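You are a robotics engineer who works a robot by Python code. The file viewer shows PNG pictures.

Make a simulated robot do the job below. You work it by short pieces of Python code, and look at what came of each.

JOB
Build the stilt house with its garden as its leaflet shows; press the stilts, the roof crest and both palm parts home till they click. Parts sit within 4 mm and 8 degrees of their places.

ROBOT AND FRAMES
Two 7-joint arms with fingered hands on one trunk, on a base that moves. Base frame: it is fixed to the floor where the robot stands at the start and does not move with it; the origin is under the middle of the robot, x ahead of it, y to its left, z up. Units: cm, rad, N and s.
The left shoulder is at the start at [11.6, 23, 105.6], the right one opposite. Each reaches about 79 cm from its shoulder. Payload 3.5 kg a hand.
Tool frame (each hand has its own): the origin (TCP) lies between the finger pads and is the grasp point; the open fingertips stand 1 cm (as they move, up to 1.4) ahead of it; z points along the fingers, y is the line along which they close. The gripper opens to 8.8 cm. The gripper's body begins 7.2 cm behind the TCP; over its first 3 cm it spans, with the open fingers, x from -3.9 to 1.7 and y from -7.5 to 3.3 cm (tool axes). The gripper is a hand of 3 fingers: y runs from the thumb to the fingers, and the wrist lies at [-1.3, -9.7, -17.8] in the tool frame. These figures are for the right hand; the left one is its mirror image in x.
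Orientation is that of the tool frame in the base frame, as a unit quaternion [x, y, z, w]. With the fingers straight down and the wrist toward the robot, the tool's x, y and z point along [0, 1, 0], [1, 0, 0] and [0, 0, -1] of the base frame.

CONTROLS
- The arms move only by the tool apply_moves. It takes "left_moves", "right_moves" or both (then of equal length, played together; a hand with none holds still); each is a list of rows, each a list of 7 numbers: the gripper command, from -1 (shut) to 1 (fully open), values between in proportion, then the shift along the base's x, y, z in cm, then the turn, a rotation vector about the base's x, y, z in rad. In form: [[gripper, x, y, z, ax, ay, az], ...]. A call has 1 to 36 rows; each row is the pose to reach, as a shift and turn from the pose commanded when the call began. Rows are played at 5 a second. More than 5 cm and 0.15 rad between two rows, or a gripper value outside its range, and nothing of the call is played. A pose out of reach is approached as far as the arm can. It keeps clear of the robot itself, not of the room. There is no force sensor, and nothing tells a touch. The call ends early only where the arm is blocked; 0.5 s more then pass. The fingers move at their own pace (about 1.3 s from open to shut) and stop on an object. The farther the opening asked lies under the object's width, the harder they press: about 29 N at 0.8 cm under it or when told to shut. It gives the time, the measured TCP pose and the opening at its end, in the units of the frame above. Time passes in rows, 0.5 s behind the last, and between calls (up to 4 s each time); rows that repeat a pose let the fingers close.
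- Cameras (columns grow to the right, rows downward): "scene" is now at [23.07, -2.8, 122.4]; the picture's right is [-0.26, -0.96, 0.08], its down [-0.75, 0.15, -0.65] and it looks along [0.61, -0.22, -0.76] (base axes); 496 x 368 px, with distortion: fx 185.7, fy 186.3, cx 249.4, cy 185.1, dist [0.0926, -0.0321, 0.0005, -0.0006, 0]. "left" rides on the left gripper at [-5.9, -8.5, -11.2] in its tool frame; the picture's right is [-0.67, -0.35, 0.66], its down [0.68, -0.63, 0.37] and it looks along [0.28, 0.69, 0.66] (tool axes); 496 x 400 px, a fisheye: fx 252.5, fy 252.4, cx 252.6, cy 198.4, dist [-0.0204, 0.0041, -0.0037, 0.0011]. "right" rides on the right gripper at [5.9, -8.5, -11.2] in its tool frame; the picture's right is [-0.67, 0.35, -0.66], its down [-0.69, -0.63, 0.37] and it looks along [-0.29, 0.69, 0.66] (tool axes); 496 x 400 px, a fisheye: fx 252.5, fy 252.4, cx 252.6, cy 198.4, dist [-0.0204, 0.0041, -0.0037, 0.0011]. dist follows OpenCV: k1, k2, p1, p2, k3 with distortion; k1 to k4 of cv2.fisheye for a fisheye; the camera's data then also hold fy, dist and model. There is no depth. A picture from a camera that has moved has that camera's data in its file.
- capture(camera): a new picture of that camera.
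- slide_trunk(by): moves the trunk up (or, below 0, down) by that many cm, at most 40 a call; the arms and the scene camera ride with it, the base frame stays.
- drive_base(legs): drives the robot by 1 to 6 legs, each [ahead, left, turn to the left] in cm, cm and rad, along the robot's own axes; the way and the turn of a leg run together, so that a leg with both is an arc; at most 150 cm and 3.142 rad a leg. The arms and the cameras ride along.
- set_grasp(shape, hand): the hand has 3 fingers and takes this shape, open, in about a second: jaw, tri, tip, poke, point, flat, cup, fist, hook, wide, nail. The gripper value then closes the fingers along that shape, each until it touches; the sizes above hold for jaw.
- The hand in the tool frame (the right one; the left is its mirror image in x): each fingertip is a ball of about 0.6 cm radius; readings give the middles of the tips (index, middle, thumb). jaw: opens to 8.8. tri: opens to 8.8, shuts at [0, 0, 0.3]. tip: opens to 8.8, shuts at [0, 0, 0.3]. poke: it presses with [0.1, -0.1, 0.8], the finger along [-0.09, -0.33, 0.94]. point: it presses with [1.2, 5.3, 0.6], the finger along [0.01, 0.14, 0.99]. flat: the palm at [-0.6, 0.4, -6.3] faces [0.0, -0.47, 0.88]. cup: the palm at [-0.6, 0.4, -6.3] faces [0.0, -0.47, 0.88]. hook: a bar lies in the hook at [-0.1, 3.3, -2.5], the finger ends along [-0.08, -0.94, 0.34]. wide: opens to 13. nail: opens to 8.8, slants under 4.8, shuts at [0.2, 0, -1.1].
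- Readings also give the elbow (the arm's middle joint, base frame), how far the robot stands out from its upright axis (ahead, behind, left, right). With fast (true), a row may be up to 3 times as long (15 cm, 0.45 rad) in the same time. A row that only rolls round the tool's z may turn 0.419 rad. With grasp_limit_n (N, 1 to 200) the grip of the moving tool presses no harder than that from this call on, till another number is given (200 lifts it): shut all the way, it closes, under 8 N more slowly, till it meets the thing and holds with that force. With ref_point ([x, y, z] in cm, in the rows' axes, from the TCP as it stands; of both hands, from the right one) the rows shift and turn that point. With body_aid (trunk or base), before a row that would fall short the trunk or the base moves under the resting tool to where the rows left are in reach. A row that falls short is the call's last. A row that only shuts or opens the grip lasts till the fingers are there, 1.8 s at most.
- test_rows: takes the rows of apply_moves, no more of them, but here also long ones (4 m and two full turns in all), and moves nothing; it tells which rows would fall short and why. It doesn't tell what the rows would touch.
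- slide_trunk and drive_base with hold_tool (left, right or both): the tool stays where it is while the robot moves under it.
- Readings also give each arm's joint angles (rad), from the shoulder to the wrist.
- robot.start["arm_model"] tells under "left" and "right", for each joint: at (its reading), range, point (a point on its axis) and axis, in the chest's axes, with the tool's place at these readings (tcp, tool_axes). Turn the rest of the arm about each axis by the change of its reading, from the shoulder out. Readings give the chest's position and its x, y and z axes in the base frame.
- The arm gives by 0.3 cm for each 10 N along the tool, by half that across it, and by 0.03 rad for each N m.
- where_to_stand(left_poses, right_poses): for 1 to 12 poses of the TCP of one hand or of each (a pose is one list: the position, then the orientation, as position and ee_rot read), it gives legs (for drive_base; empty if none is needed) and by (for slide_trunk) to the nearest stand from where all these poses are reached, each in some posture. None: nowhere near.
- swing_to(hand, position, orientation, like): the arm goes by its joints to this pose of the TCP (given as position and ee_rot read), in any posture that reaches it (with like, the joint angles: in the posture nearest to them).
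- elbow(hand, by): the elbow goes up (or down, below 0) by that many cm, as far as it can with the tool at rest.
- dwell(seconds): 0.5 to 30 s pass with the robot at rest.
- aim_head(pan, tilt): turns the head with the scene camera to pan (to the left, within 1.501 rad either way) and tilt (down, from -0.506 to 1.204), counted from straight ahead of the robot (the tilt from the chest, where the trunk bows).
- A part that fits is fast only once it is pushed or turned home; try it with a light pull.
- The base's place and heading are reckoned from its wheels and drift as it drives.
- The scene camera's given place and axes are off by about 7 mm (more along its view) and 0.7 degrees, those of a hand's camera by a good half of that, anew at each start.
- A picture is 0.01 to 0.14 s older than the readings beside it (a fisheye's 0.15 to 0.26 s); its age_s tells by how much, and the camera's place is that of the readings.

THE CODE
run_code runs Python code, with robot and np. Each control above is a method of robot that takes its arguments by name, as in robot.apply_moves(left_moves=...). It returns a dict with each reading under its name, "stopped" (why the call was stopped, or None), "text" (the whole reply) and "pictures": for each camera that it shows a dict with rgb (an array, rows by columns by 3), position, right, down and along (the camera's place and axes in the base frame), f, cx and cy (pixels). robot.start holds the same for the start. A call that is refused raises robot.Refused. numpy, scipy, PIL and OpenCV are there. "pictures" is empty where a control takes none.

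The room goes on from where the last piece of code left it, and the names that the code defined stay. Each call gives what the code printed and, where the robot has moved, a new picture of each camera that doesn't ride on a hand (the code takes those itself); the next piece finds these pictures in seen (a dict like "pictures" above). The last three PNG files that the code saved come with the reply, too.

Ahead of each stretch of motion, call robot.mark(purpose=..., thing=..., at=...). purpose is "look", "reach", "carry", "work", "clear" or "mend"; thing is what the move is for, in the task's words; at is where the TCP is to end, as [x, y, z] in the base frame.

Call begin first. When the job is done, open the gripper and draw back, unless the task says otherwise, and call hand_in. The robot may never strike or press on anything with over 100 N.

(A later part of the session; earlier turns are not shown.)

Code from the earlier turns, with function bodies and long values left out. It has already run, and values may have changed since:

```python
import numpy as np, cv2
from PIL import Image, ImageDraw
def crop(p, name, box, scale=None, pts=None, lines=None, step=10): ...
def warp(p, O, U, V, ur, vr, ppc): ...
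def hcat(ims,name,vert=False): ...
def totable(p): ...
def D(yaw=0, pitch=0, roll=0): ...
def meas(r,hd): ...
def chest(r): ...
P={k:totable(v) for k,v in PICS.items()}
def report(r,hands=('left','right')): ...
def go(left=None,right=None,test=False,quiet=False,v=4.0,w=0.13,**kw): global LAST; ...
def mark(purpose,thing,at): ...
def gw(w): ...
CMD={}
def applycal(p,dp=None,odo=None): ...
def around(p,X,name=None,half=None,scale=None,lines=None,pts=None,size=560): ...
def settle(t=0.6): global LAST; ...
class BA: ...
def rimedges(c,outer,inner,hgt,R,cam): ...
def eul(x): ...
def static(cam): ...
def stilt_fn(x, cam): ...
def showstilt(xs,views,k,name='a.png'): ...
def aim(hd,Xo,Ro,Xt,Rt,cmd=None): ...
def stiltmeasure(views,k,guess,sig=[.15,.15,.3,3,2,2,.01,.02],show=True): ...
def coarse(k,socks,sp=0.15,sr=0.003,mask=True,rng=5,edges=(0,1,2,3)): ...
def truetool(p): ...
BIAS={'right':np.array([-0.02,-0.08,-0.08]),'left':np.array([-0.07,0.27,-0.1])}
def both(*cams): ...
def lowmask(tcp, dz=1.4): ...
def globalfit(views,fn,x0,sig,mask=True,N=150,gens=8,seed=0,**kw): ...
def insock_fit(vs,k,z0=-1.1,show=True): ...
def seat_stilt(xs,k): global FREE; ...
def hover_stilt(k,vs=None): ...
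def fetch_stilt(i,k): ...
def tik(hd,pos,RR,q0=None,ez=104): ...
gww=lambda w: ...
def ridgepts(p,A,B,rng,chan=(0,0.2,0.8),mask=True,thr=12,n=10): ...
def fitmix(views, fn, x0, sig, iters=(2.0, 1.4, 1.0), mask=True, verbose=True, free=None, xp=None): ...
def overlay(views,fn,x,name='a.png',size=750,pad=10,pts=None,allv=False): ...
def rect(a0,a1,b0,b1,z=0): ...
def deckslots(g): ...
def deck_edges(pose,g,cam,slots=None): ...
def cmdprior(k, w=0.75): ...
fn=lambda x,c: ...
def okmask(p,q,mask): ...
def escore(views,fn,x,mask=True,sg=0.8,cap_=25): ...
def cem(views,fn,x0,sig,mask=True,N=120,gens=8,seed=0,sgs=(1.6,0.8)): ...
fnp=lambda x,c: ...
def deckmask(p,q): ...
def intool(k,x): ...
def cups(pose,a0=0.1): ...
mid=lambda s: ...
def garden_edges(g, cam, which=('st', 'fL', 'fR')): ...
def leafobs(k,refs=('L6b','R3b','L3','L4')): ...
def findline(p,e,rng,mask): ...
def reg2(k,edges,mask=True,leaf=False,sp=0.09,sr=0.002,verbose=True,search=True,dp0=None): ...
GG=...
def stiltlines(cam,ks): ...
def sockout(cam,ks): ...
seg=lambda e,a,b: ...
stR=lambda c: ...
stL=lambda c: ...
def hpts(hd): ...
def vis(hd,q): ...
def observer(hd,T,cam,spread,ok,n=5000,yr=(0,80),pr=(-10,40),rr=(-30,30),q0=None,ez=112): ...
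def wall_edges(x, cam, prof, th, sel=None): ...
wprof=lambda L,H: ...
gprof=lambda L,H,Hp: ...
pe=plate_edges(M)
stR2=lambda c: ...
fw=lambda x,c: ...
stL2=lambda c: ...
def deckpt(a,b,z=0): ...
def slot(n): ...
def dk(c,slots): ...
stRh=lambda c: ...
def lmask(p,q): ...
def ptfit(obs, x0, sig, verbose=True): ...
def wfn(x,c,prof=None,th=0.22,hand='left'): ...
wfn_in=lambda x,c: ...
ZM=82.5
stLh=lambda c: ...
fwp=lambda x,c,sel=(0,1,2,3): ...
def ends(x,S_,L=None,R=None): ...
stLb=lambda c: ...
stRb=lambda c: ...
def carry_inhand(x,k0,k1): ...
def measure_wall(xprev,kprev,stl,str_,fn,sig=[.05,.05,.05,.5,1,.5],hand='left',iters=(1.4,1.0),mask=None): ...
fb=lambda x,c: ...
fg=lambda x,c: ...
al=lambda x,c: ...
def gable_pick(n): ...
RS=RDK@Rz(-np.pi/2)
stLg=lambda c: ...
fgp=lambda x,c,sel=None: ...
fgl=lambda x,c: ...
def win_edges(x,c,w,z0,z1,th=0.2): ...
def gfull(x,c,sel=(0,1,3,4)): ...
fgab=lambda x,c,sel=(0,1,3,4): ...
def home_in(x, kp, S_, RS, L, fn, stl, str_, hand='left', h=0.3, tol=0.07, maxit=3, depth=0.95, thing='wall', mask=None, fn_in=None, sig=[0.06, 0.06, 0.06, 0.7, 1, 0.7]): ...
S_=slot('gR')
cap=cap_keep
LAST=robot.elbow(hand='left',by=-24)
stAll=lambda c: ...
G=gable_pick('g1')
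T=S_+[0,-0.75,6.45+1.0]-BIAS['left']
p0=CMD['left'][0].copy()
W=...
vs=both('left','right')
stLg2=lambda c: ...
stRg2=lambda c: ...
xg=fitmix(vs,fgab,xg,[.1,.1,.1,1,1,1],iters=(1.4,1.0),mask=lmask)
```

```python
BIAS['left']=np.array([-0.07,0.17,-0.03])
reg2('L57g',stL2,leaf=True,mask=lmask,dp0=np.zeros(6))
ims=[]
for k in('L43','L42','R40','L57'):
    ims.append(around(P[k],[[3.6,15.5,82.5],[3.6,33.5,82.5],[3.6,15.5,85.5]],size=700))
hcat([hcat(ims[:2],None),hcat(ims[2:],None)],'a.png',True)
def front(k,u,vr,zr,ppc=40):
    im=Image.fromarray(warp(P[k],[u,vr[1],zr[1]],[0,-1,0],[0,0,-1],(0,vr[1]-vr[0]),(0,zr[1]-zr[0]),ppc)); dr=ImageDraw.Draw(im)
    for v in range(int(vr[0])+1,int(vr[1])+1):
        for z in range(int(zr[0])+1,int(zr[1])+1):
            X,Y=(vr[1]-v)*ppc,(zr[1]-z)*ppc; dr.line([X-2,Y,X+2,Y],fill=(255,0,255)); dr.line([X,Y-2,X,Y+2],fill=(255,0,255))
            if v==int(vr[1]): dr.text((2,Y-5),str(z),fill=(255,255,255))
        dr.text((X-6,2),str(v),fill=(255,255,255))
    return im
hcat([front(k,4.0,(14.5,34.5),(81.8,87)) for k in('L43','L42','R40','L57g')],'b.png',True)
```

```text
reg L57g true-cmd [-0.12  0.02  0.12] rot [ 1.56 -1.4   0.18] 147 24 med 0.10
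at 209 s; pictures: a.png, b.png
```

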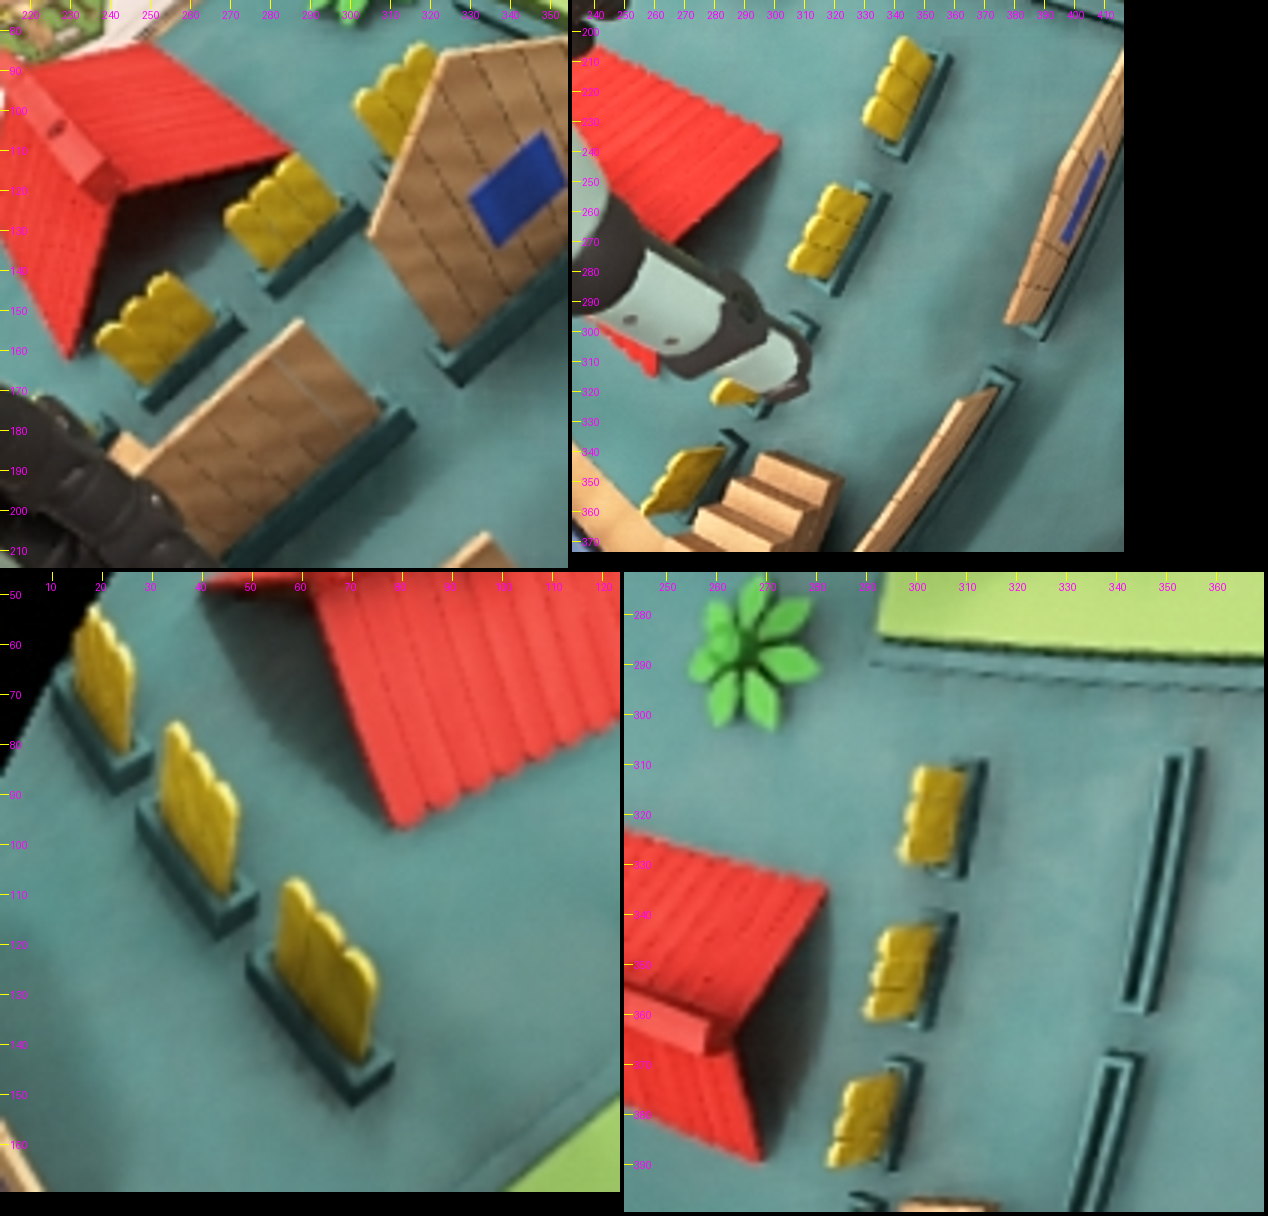

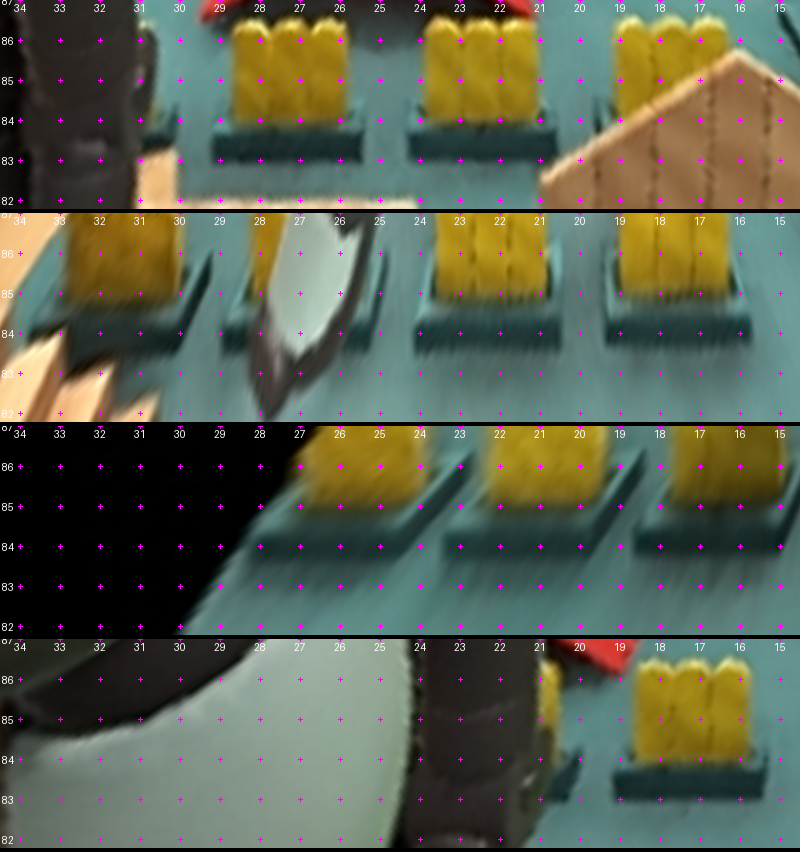

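```python
def picket(L,H,n,r):
    w=L/n; pr=[(-L/2,0),(L/2,0),(L/2,H-r)]
    for i in range(n):
        c=L/2-w*(i+0.5); pr+=[(c+0.27*w,H-0.1*r),(c-0.27*w,H-0.1*r),(c-w/2,H-r)]
    return pr
def rails_fn(x,c,which=range(4)):
    pr=picket(x[8],x[9],3,x[10]); out=[]
    for i in range(4):
        ed=wall_edges([x[2*i],x[2*i+1],ZM,0.4,0,0],c,pr,x[11],range(1,len(pr)))
        for e in ed:
            A,B=e[0].copy(),e[1].copy()
            if A[2]<83.8: A[2]=83.8
            if B[2]<83.8: B[2]=83.8
            if np.linalg.norm(A-B)<0.05: B=B+[0,0.1,0]
            out.append((A,B,e[2] and i in VISR[c['name']],'e'))
    return out
for k in P: P[k]['name']=k
def cap(cam,name):
    p=totable(robot.capture(camera=cam)['pictures'][cam]); p['cam']=cam; p['name']=name
    if cam!='scene':
        p['meas']=meas(LAST,cam); p['cmd']=(CMD[cam][0].copy(),CMD[cam][1].copy()); p['width']=LAST[cam+'_width']; p['tips']=LAST[cam+'_fingertips']
    P[name]=p; applycal(p); return p
VISR={'L43':(1,2),'L42':(0,1,3),'R40':(0,1,2),'L57':(0,1,2),'L57g':(0,),'L5':(0,1,2,3)}
vv=list(VISR)
xr=cem(vv,lambda y,c:rails_fn(np.array([y[0],y[1],y[0],y[1]+y[2],y[0],y[1]+2*y[2],y[0],y[1]+3*y[2],2.95,y[3],0.35,0.25]),c),[4.9,17.6,4.7,3.4],[.3,.2,.08,.25],mask=lmask,N=60,gens=6); print(xr)
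y=xr; xr=fitmix(vv,rails_fn,[y[0],y[1],y[0],y[1]+y[2],y[0],y[1]+2*y[2],y[0],y[1]+3*y[2],2.95,y[3],0.35,0.25],[.15]*8+[.1,.2,.1,.05],mask=lmask,iters=(1.6,1.2,1))
overlay(['L43','L42','R40','L57g'],rails_fn,xr,size=600)
```

```text
[ 4.95 17.48  4.96  3.41]
[5.028, 17.421, 4.982, 22.416, 4.947, 27.43, 4.922, 32.39, 2.941, 3.291, 0.343, 0.236] 
  +- [0.01, 0.01, 0.01, 0.01, 0.01, 0.01, 0.01, 0.02, 0.01, 0.01, 0.03, 0.01] 
   {'L43': (41, 0.3), 'L42': (76, 0.11), 'R40': (71, 0.19), 'L57': (68, 0.29), 'L57g': (22, 0.32), 'L5': (88, 0.09)} {}
at 209 s; pictures: a.png
```

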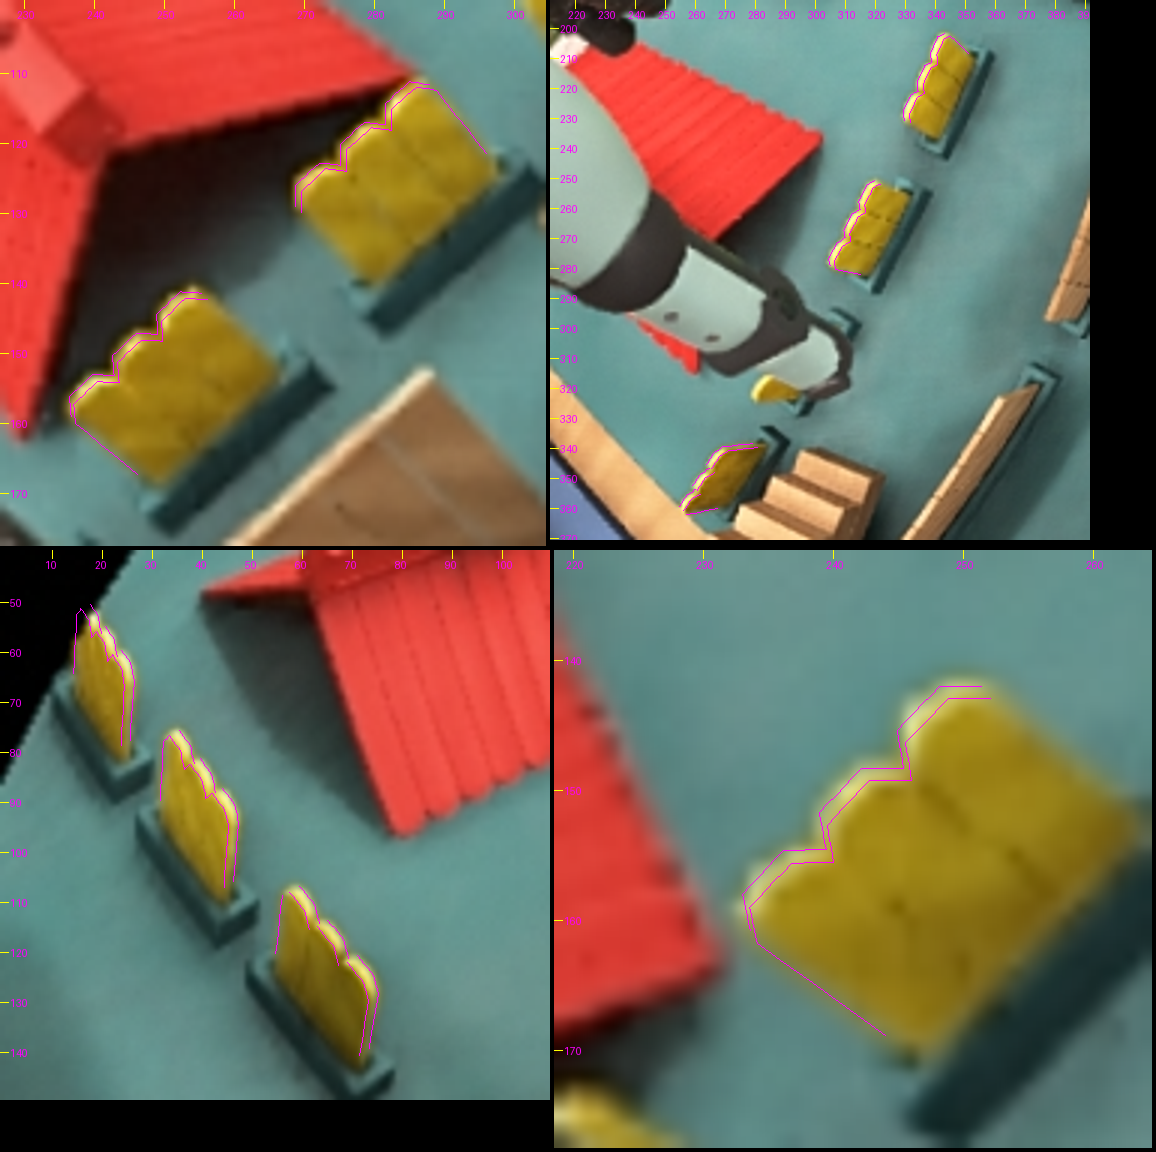

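```python
def planeview(k,O_,A,B,ar,br,ppc=40):
    im=Image.fromarray(warp(P[k],np.array(O_)+ar[0]*np.array(A)+br[0]*np.array(B),A,B,(0,ar[1]-ar[0]),(0,br[1]-br[0]),ppc)); dr=ImageDraw.Draw(im)
    for a in range(int(np.ceil(ar[0])),int(ar[1])+1):
        for b in range(int(np.ceil(br[0])),int(br[1])+1):
            X,Y=(a-ar[0])*ppc,(b-br[0])*ppc; dr.line([X-2,Y,X+2,Y],fill=(255,0,255)); dr.line([X,Y-2,X,Y+2],fill=(255,0,255))
            if a==int(np.ceil(ar[0])): dr.text((2,Y-5),str(b),fill=(255,255,0))
        dr.text((X-6,2),str(a),fill=(255,255,0))
    return im
pm,Rm=truetool(P['L47']); i1=planeview('R47',pm,Rm[:,1],Rm[:,2],(-7,7),(-11,2))
pm,Rm=truetool(P['R58']); i2=planeview('L56',pm,Rm[:,1],Rm[:,2],(-12,8),(-16,2),30)
pm,Rm=truetool(P['L61']); i3=planeview('R61',pm+Rm[:,1]*2,Rm[:,0],Rm[:,2],(-4,5),(-11,2))
hcat([i1,i2,i3],'a.png')
hcat([around(P[k],[[-1,28,82.5],[3,34,82.5],[1,33,89.5]],size=520) for k in('L5','L42','L45')],'b.png')
```

```text
at 209 s; pictures: a.png, b.png
```

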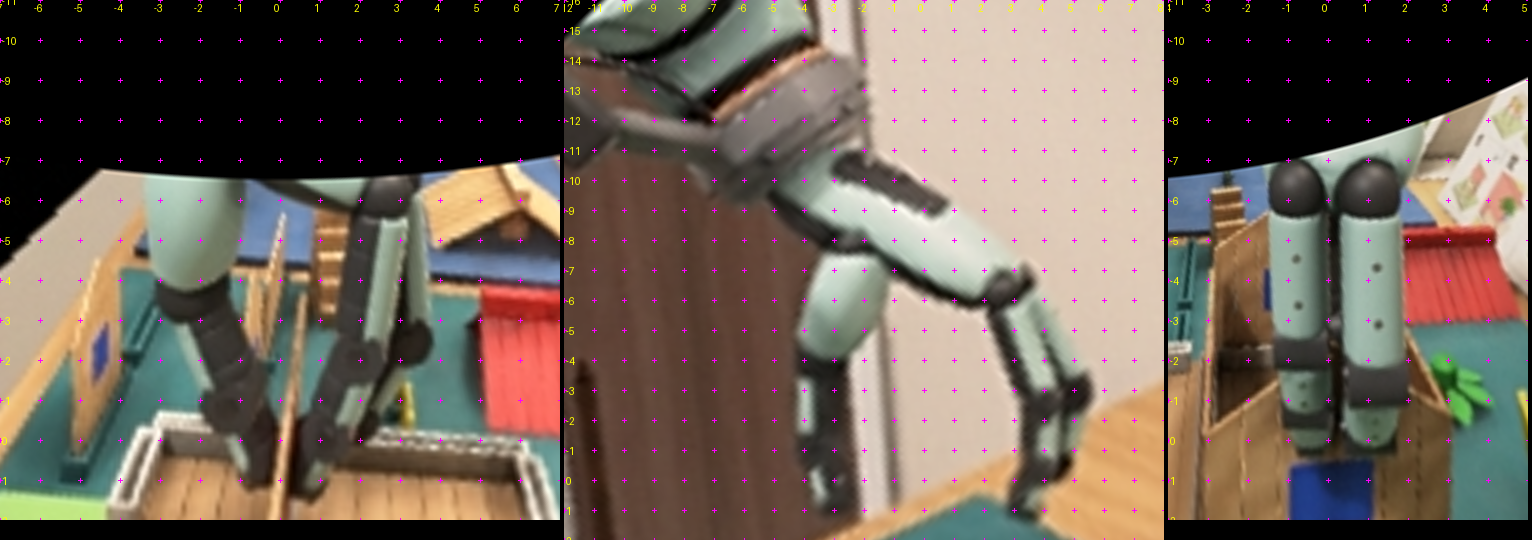

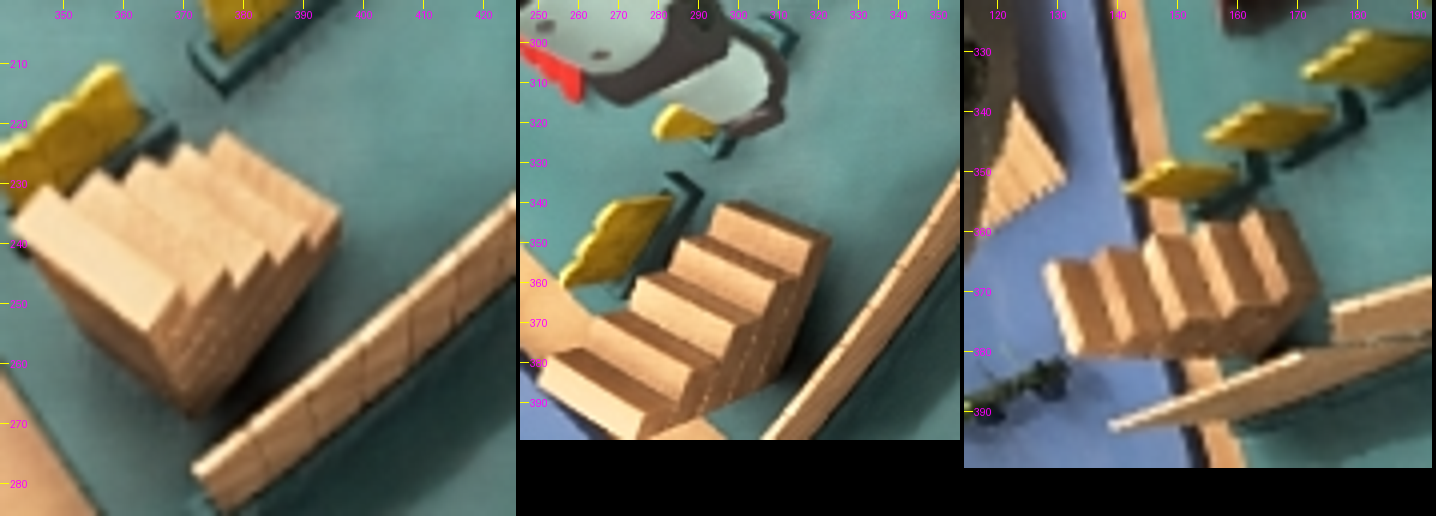

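```python
def stair_prof(L,H,n=5):
    pr=[(-L/2,0),(L/2,0),(L/2,H)]
    for i in range(n):
        a=L/2-L/n*(i+1); pr+=[(a,H-H/n*i)]
        if i<n-1: pr+=[(a,H-H/n*(i+1))]
    return pr
def stair_edges(x,c,dims=None,bottom=True):
    W_,L,H=dims if dims is not None else x[6:9]; pr=stair_prof(L,H); c0=np.asarray(x[:3]); R=eul(x[3:6]); d=(c['position']-c0)@R; out=[]; n=len(pr)
    pt=lambda a,b,z:c0+R@np.array([a,b,z]); sd=1 if d[1]>0 else -1; side=(abs(d[1])-W_/2)/np.linalg.norm(d); f=[]
    for i in range(n):
        a,b=np.array(pr[i]),np.array(pr[(i+1)%n]); t=b-a; nr=np.array([t[1],-t[0]])/np.linalg.norm(t); m=(a+b)/2; dd=d-[m[0],0,m[1]]; f.append(dd[[0,2]]@nr/np.linalg.norm(dd))
    front=d[0]<-L/2
    for i in range(n):
        a,b=pr[i],pr[(i+1)%n]
        for s_ in(1,-1):
            use=(side>0.1 or f[i]>0.15) if s_==sd else (f[i]>0.15 and (front or i<3))
            if i==0: use=bottom and s_==sd and side>0.1
            out.append((pt(a[0],s_*W_/2,a[1]),pt(b[0],s_*W_/2,b[1]),bool(use),'e'))
        convex=i<4 or i%2==1
        use=(max(f[i],f[i-1])>0.15) and (convex or min(f[i],f[i-1])>0.15) and (bottom or i>1)
        out.append((pt(a[0],-W_/2,a[1]),pt(a[0],W_/2,a[1]),bool(use),'e'))
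    return out
xs_=ptfit([('L5',lambda x:(x[7]*.3,-x[6]/2,x[8]),(346.5,230.5)),('L5',lambda x:(x[7]/2,-x[6]/2,x[8]),(341.5,237.5)),('L5',lambda x:(x[7]/2,x[6]/2,x[8]),(364.3,254.5)),('L5',lambda x:(x[7]*.3,x[6]/2,x[8]),(369.5,246.5)),
 ('L5',lambda x:(-x[7]/2,-x[6]/2,x[8]/5),(377,221.3)),('L5',lambda x:(-x[7]/2,x[6]/2,x[8]/5),(396.3,235)),('L5',lambda x:(x[7]/2,x[6]/2,0),(372,269)),
 ('L42',lambda x:(-x[7]/2,x[6]/2,0),(323,349)),('L42',lambda x:(-x[7]/2,-x[6]/2,x[8]/5),(295,340.5))],[1,31,82.5,105,0,0,2.9,4.4,6.3],[1,1,.03,10,.01,.01,.3,.3,.5])
xs_=fitmix(['L5','L42','L57','L0'],stair_edges,xs_,[.2,.2,.05,2,.01,.01,.1,.1,.2],mask=lmask,iters=(2,1.4,1)); STAIR=xs_.copy()
R=eul(xs_[3:6]); print([xs_[:3]+R@np.array([a*xs_[7]/2,b*xs_[6]/2,xs_[8]]) for a in(-1,1) for b in(-1,1)])
overlay(['L5','L42'],stair_edges,xs_)
```

```text
pt [1.606, 31.74, 82.516, 104.266, 0.0, 0.0, 2.745, 4.295, 5.838] [[1.0, -0.4], [0.0, -0.2], [-0.7, -0.1], [0.3, 0.2], [-0.7, 0.4], [-0.7, -0.1], [0.0, 0.9], [0.5, -0.5], [-0.0, -0.3]]
[1.531, 31.756, 82.578, 104.422, 0.0, -0.0, 2.78, 4.401, 5.949] 
  +- [0.01, 0.01, 0.02, 0.16, 0.01, 0.01, 0.01, 0.01, 0.02] 
   {'L5': (91, 0.17), 'L42': (173, 0.1), 'L57': (7, 0.31), 'L0': (65, 0.29)} {}
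[array([ 3.42, 29.97, 88.53]), array([ 0.73, 29.28, 88.53]), array([ 2.33, 34.23, 88.53]), array([-0.36, 33.54, 88.53])]
at 209 s; pictures: a.png
```

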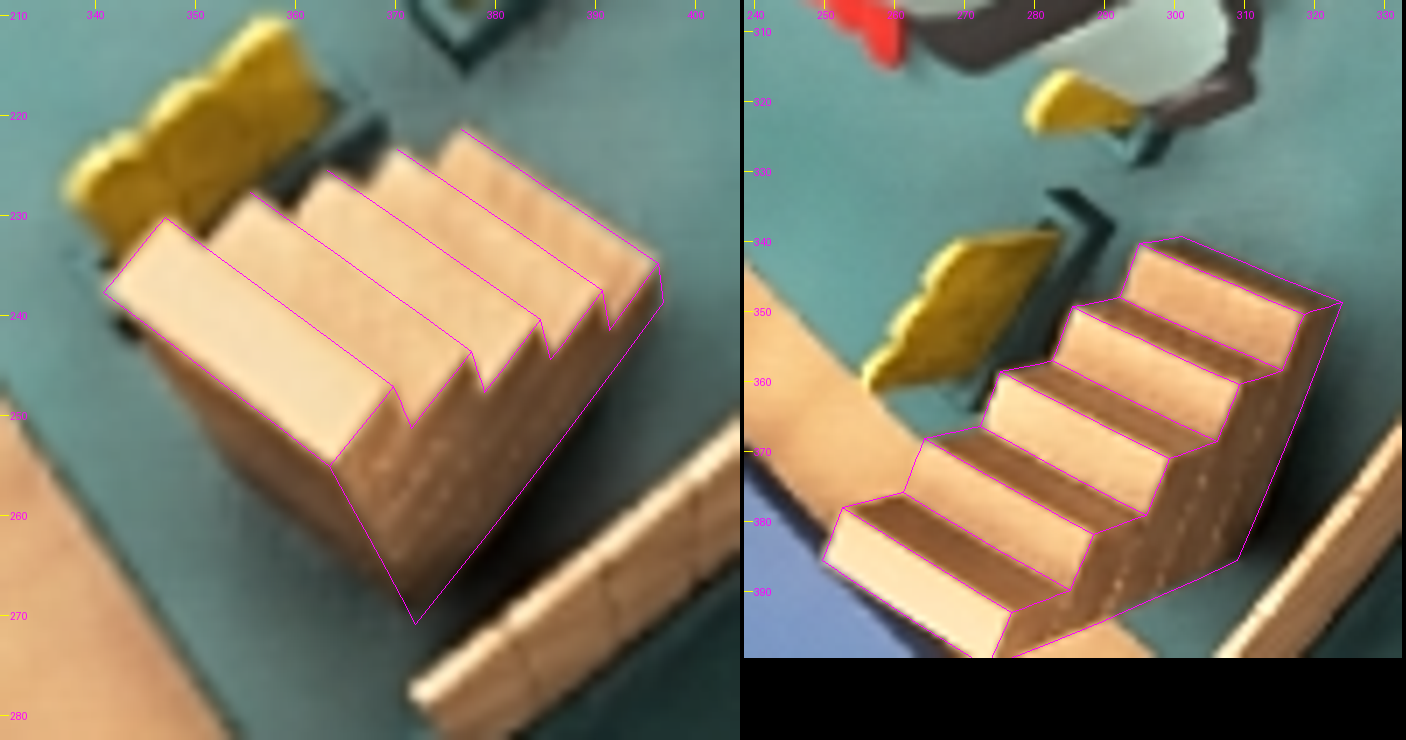

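```python
ps=cap('scene','S62'); k=both('left','right'); print(k)
ims=[Image.fromarray(P[n]['rgb']).resize((992,int(P[n]['rgb'].shape[0]*2)),Image.BICUBIC) for n in ['S62',k[0],k[1]]]
ims[0].save('a.png'); ims[1].save('b.png'); ims[2].save('c.png')
print(P['S62']['position'],P['S62']['along']); print(LAST['text'])
```

```text
pictures ['L62', 'R62']
['L62', 'R62']
[-32.24  -0.43 138.82] [ 0.59 -0.01 -0.81]
t: 209.4
left_position: [73.0, -32.28, 96.75]
left_ee_rot: [1.0, 0.007, 0.007, 0.028]
left_width: 0.0
left_shape: jaw
left_fingertips: [[-0.54, 0.54, 0.3], [0.88, 0.52, 0.37], [-0.03, -0.4, 0.29]]
left_joint angles: [1.072, 0.246, -0.595, 1.346, 1.798, -1.716, -0.216]
left_elbow: [52.34, -4.15, 105.22]
right_position: [80.03, -44.58, 95.35]
right_ee_rot: [0.324, 0.94, 0.017, -0.105]
right_width: 5.04
right_shape: wide
right_fingertips: [[0.53, 3.09, 0.36], [-0.91, 3.06, 0.37], [-0.04, -3.22, 0.23]]
right_joint angles: [1.36, 1.124, -1.422, 1.525, 2.18, -0.846, -0.016]
right_elbow: [56.58, -72.55, 120.77]
trunk travel left (down, up): [-27.4, 18.0]
robot x, y, heading: [23.77, -31.9, 0.119]
stands out: [60.1, 24.2, 31.5, 51.5]
chest position: [23.72, -32.07, 119.88]
chest axes: [[0.9888, 0.1183, -0.0907], [-0.1187, 0.9929, 0.001], [0.0902, 0.0097, 0.9959]]
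head pan, tilt: [0.0, 0.85]
at 209 s; pictures: a.png, b.png, c.png
```

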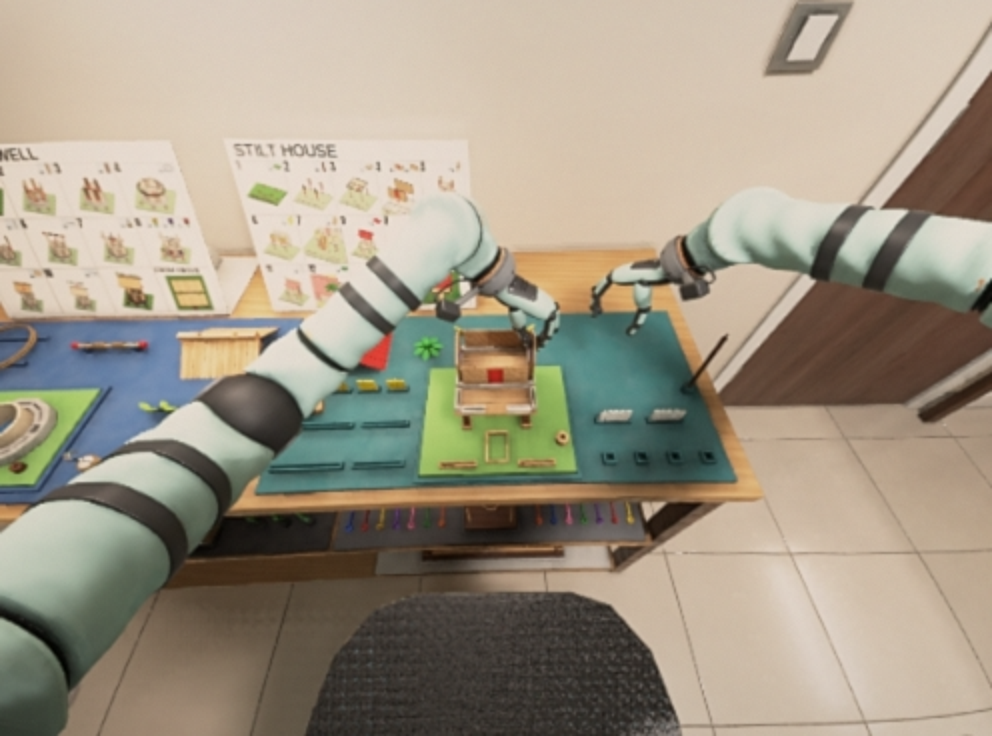

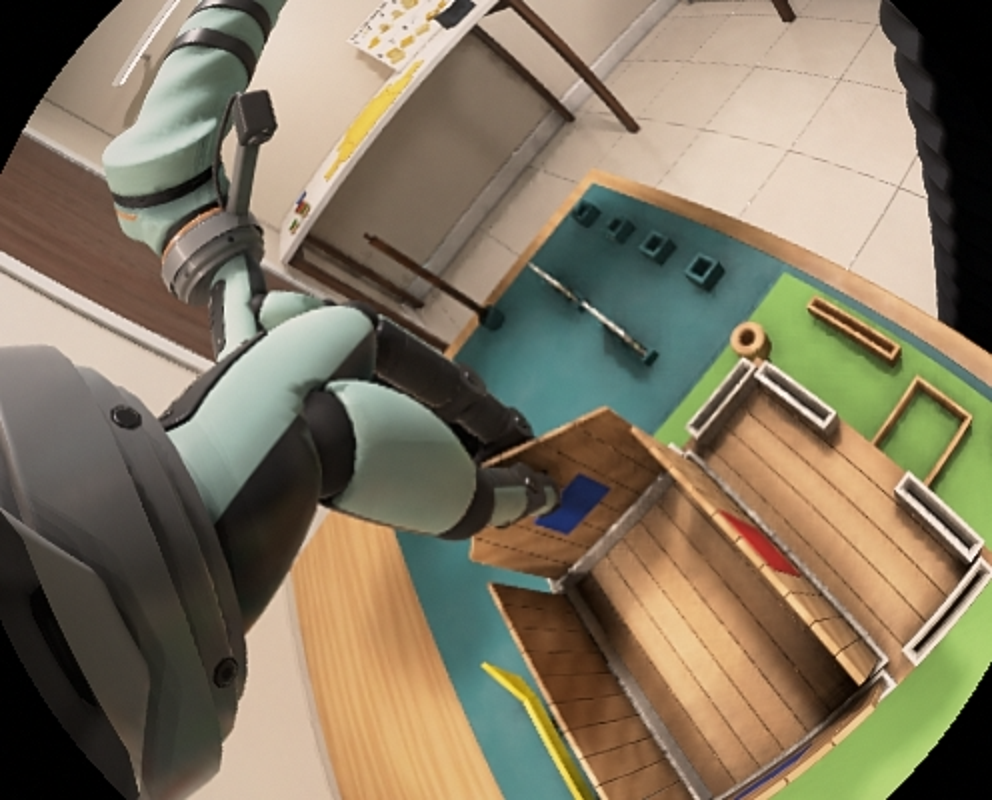

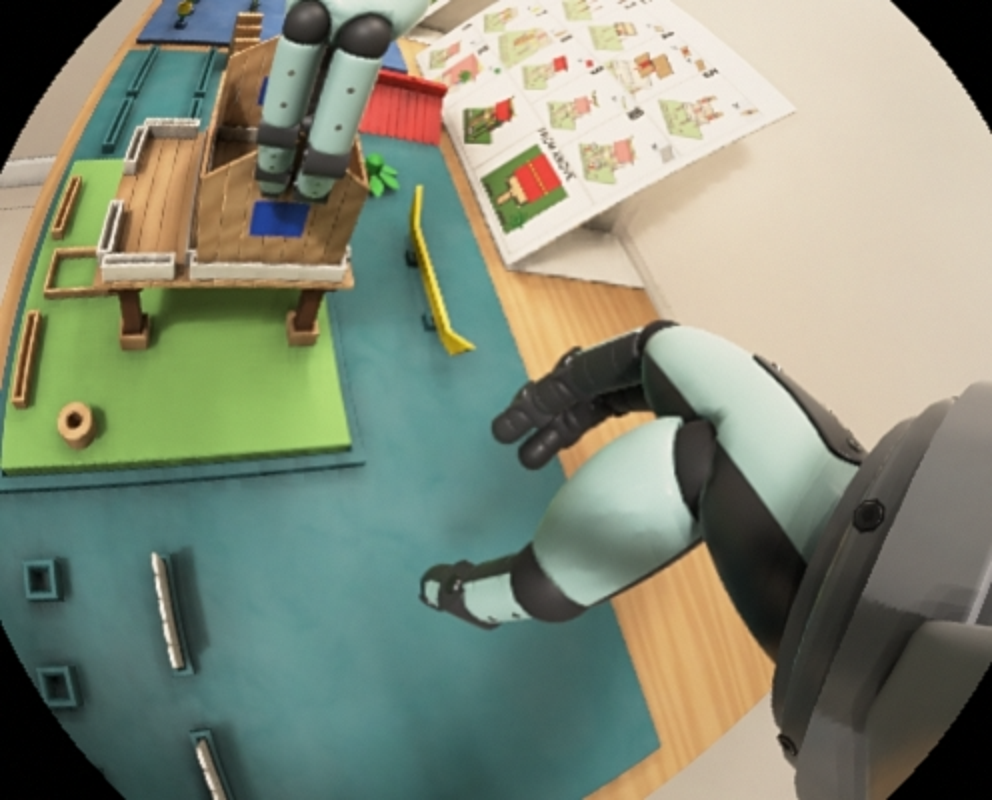

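```python
cp,cR=chest(LAST)
p0,R0g,_=CMD['left']
RG=D(0,4.5,10)
r1=np.array([xr[0],xr[1],82.5])
wp=[(None,None,gw(1.8),None,2),(p0+[0,0,3.9],None,None,3),(np.array([4.0,3.0,101.2]),D(-62,4.5,3),None),(np.array([4.4,11.5,100.2]),D(-28,4.5,6),gw(2.2)),(r1+[0,-0.3,11],D(-4,4.5,9),None),(r1+[0,-0.1,5.4],RG,None,3)]
go(left=wp,test=True)
for n in ('pR','pL'):
    print(n,slot(n)); tik('left',slot(n)+[0,0,1.7],D(-90,4.5,10))
for n in ('fR','fL'):
    print(n,slot(n)); tik('left',slot(n)+[0,0,1.7],D(0,8,0))
for i in range(4): tik('left',np.array([xr[2*i],xr[2*i+1],85.05]),RG)
print(aim('left',np.array([0,0,0.]),np.eye(3),np.array([1,0,0.]),np.eye(3)))
print(np.round(picket(2.95,3.3,3,0.34),2).tolist())
```

```text
20 rows: every row is in reach
left fingertips at the last pose, as now bent (base frame): [[71.9, -9.4, 87.6], [71.6, -8.0, 87.7], [70.9, -9.1, 87.6]]
pR [-2.26 -5.82 91.18]
left [-2.26 -5.82 92.88] [-90.    4.5  10. ] [ 0.97  0.46 -0.91  1.77  1.45 -1.28 -0.02] 0.0 0.00 elbow [-15.05  31.14 103.99] reach 41.7
pL [-2.33  5.6  91.18]
left [-2.33  5.6  92.88] [-90.    4.5  10. ] [ 0.79  0.74 -0.75  1.94  1.63 -1.31 -0.2 ] 0.0 0.00 elbow [-19.61  40.16 103.99] reach 37.9
fR [-4.07 -3.52 91.18]
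left [-4.07 -3.52 92.88] [0. 8. 0.] [ 1.05  0.31 -1.19  1.98  1.09 -2.34  2.38] 0.0 0.00 elbow [-14.17  25.94 103.98] reach 37.1
fL [-4.11  3.28 91.18]
left [-4.11  3.28 92.88] [0. 8. 0.] [ 0.97  0.52 -1.15  2.17  1.06 -2.28  2.31] 0.0 0.00 elbow [-15.58  32.81 103.98] reach 32.6
left [ 5.03 17.42 85.05] [ 0.   4.5 10. ] [ 0.8   0.77 -1.02  1.88  0.78 -1.7   1.68] 0.0 0.00 elbow [-19.98  40.61 103.98] reach 39.4
left [ 4.98 22.42 85.05] [ 0.   4.5 10. ] [ 0.69  0.87 -0.9   1.91  0.75 -1.59  1.54] 0.0 0.00 elbow [-22.97  43.71 103.98] reach 38.6
left [ 4.95 27.43 85.05] [ 0.   4.5 10. ] [ 0.57  0.94 -0.76  1.91  0.74 -1.47  1.38] 0.0 0.00 elbow [-26.12  46.1  103.98] reach 38.5
left [ 4.92 32.39 85.05] [ 0.   4.5 10. ] [ 0.45  0.99 -0.61  1.89  0.75 -1.35  1.21] 0.0 0.00 elbow [-29.05  47.75 103.98] reach 39.1
(array([ 4.91, -5.77, 96.65]), array([[ 0.99, -0.11,  0.  ],
       [-0.11, -0.99, -0.06],
       [ 0.01,  0.06, -1.  ]]))
[[-1.48, 0.0], [1.48, 0.0], [1.48, 2.96], [1.25, 3.27], [0.72, 3.27], [0.49, 2.96], [0.27, 3.27], [-0.27, 3.27], [-0.49, 2.96], [-0.72, 3.27], [-1.25, 3.27], [-1.48, 2.96]]
at 209 s; pictures: scene
```

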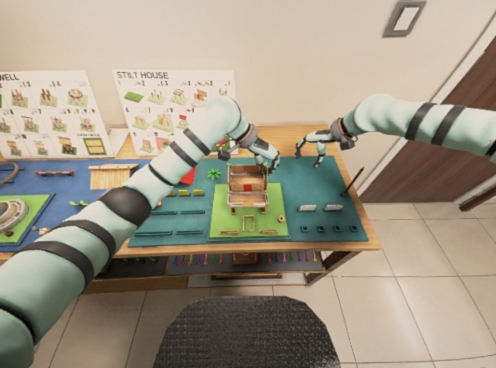

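```python
mark('clear','right gable',p0+[0,0,3.9])
go(left=wp[:2],quiet=True)
mark('reach','first yellow rail',r1+[0,-0.1,2.55])
go(left=wp[2:])
settle(0.5); k=both('left','right')
ims=[Image.fromarray(P[n]['rgb']).resize((992,int(P[n]['rgb'].shape[0]*2)),Image.BICUBIC) for n in k]
ims[0].save('a.png'); ims[1].save('b.png')
```

```text
left at [ 5.   17.5  87.99] ypr [-0.2   4.85 10.13] w 2.19 | err [-0.03  0.17  0.09] [ 0.12 -0.35 -0.19] 
   q [ 0.6   0.6  -0.68  1.95  0.74 -1.88  1.45] elbow [-23.39  38.2   98.36] tips [[-0.49, 1.71, 0.31], [0.82, 1.57, 0.34], [0.08, -1.71, 0.2]]
t 215.6 stopped None chest [-44.98   0.56 119.92]
pictures ['L63', 'R63']
at 216 s; pictures: scene, a.png, b.png
```

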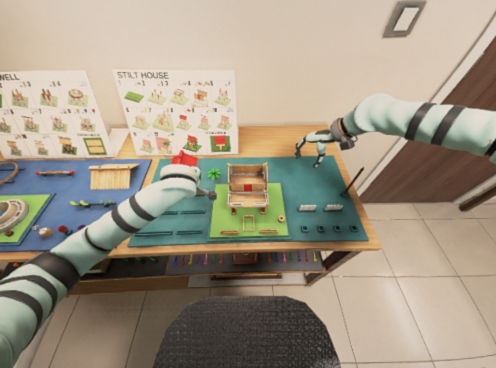

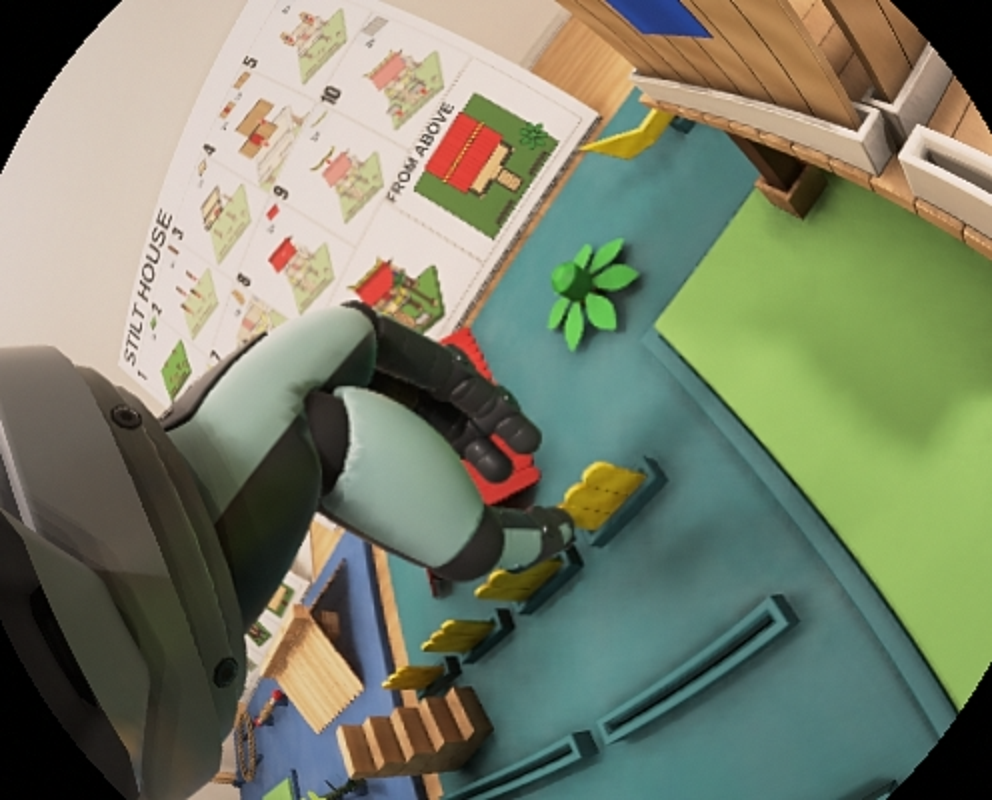

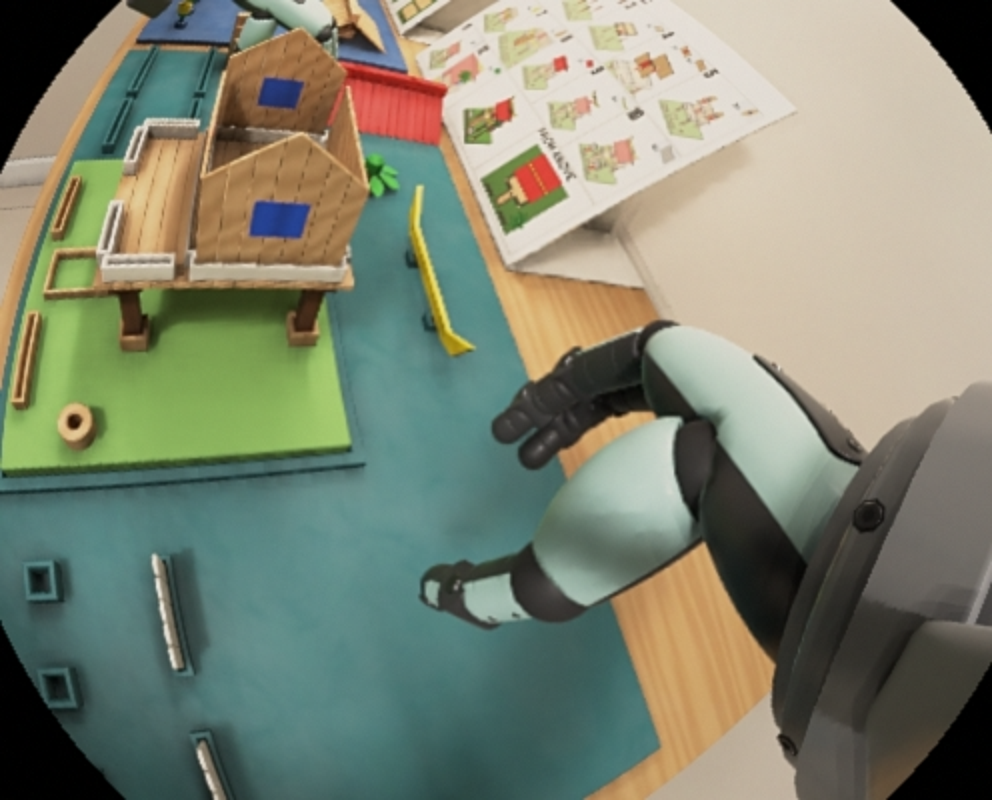

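```python
PK=picket(2.95,3.3,3,0.34)
rail_fn=lambda x,c: wall_edges(x,c,PK,0.24)
stRail=lambda c: [seg(pe[0],0,1),seg(pe[1],0,1),seg(pe[2],0,1),seg(pe[3],0,1)]
for i in range(4): print(i,pe[i])
print(seg(pe[0],0,1))
```

```text
0 (array([ 8.72, 11.92, 83.92]), array([  8.91, -12.03,  83.92]))
1 (array([  8.91, -12.03,  83.92]), array([-11.02, -12.19,  83.92]))
2 (array([-11.02, -12.19,  83.92]), array([-11.21,  11.76,  83.92]))
3 (array([-11.21,  11.76,  83.92]), array([ 8.72, 11.92, 83.92]))
(array([ 8.72, 11.92, 83.92]), array([  8.91, -12.03,  83.92]), True)
at 216 s; pictures: none, as the robot has not moved
```

```python
stRail=lambda c: [seg(pe[0],0,0.35),seg(pe[3],0.4,1)]+sockout(c,['FL'])+dk(c,('gL','pL'))
reg2('L63',stRail,mask=lmask,leaf=True)
x=np.array([xr[0],xr[1],82.5,0,0,0.])
PKu=[(b,max(z,0.95)) for b,z in PK]
railtop_fn=lambda x,c:[(e[0],e[1],e[2] and max(e[0][2],e[1][2])>x[2]+1.0)+tuple(e[3:]) for e in wall_edges(x,c,PKu,0.24)]
x1=cem(['L63'],railtop_fn,x,[.1,.1,.02,1.5,1.5,.2],mask=lmask); print(x1)
a=around(P['L63'],[r1+[0,0,1.5]],half=45,lines=[(np.array(e[:2]),(255,0,255) if e[2] else (0,160,255)) for e in rail_fn(x,P['L63'])],size=800)
b=around(P['L63'],[r1+[0,0,1.5]],half=45,lines=[(np.array(e[:2]),(255,0,255) if e[2] else (0,160,255)) for e in rail_fn(x1,P['L63'])],size=800)
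hcat([a,b],'a.png')
crop(P['L63'],'b.png',(280,0,496,260),lines=[np.array(e[:2]) for e in stRail(P['L63']) if len(e)<3 or e[2]])
```

```text
reg L63 true-cmd [-0.15  0.02 -0.02] rot [ 1.53  0.11 -2.96] 73 15 med 0.13
[ 5.03 17.4  82.51  1.03 -0.6  -0.15]
at 216 s; pictures: a.png, b.png
```

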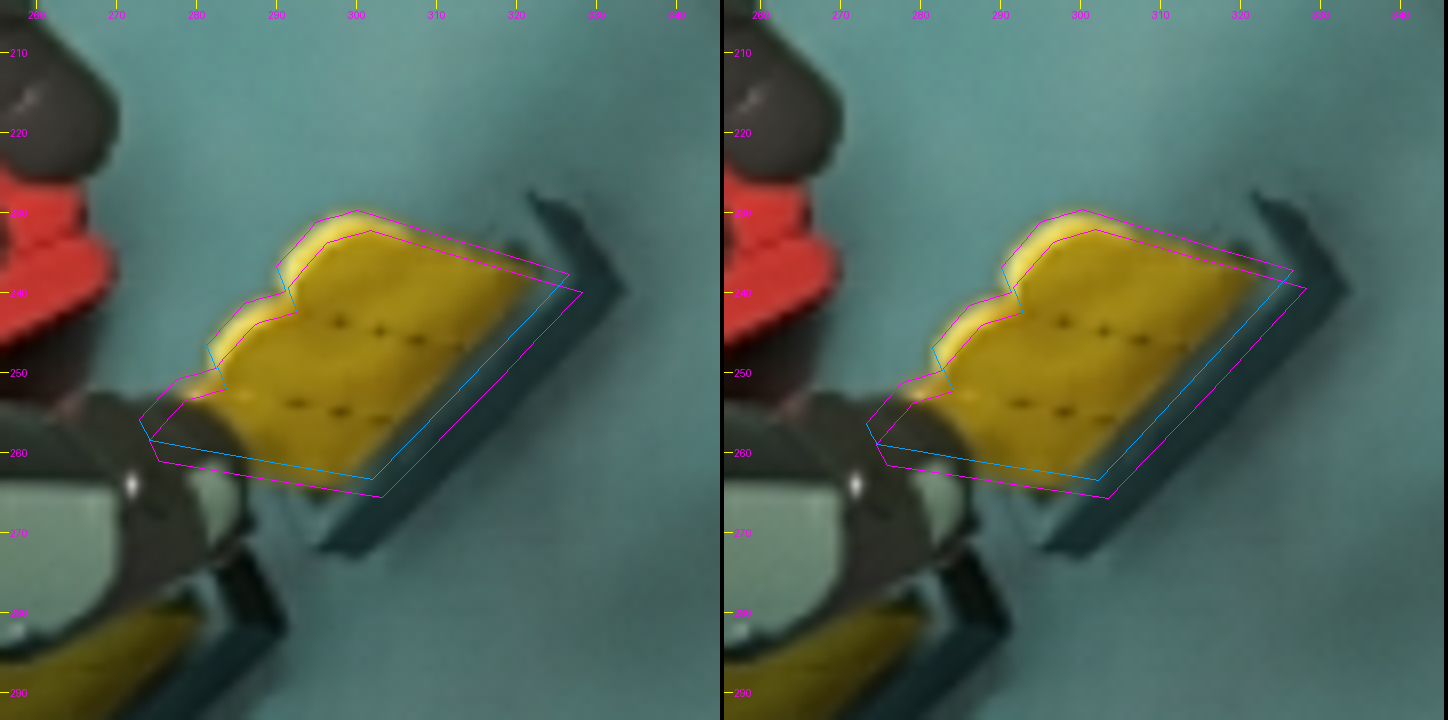

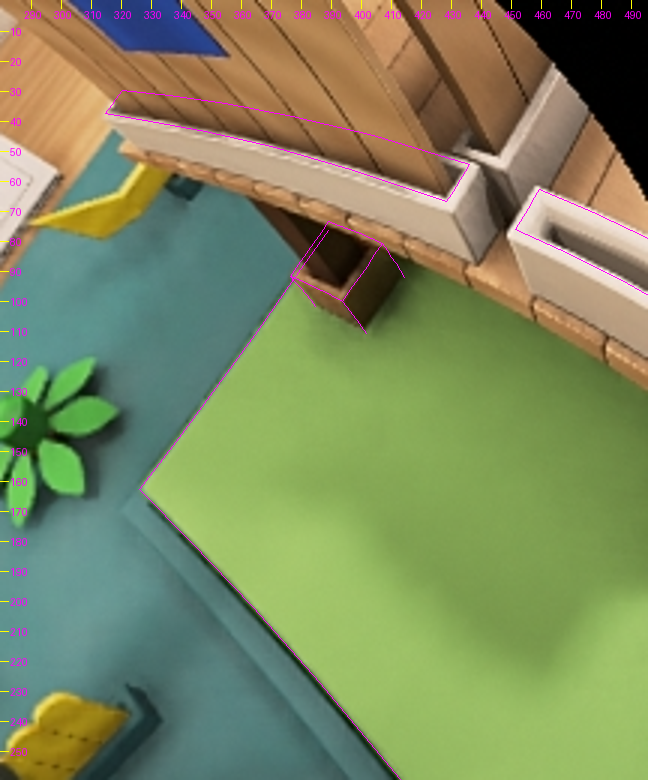

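```python
G=np.array([5.09,17.27,85.05])
mark('reach','first yellow rail',G)
go(left=[(G,RG,gw(1.6),1.6),(None,None,-1.0)],grasp_limit_n=8)
kg=both('left')[0]
reg2(kg,stRail,mask=lmask,leaf=True)
xg=cem([kg],railtop_fn,x1,[.06,.06,.02,3,3,.5],mask=lmask); print(xg)
overlay([kg],rail_fn,xg,allv=True,pad=30)
```

```text
left at [ 4.91 17.55 85.16] ypr [-0.2   4.85 10.13] w 0.07 | err [-0.18  0.28  0.11] [ 0.12 -0.35 -0.19] 
   q [ 0.58  0.6  -0.72  1.89  0.65 -1.77  1.43] elbow [-23.82  38.33  98.11] tips [[-0.53, 0.39, 0.31], [0.92, 0.27, 0.28], [0.01, -0.75, 0.16]]
t 218.2 stopped None chest [-44.97   0.56 119.91]
pictures ['L64']
reg L64 true-cmd [-0.23  0.13  0.06] rot [ 0.29  0.83 -2.53] 62 17 med 0.18
[ 4.97 17.4  82.5  -0.98 -3.86 -0.13]
at 218 s; pictures: scene, a.png
```

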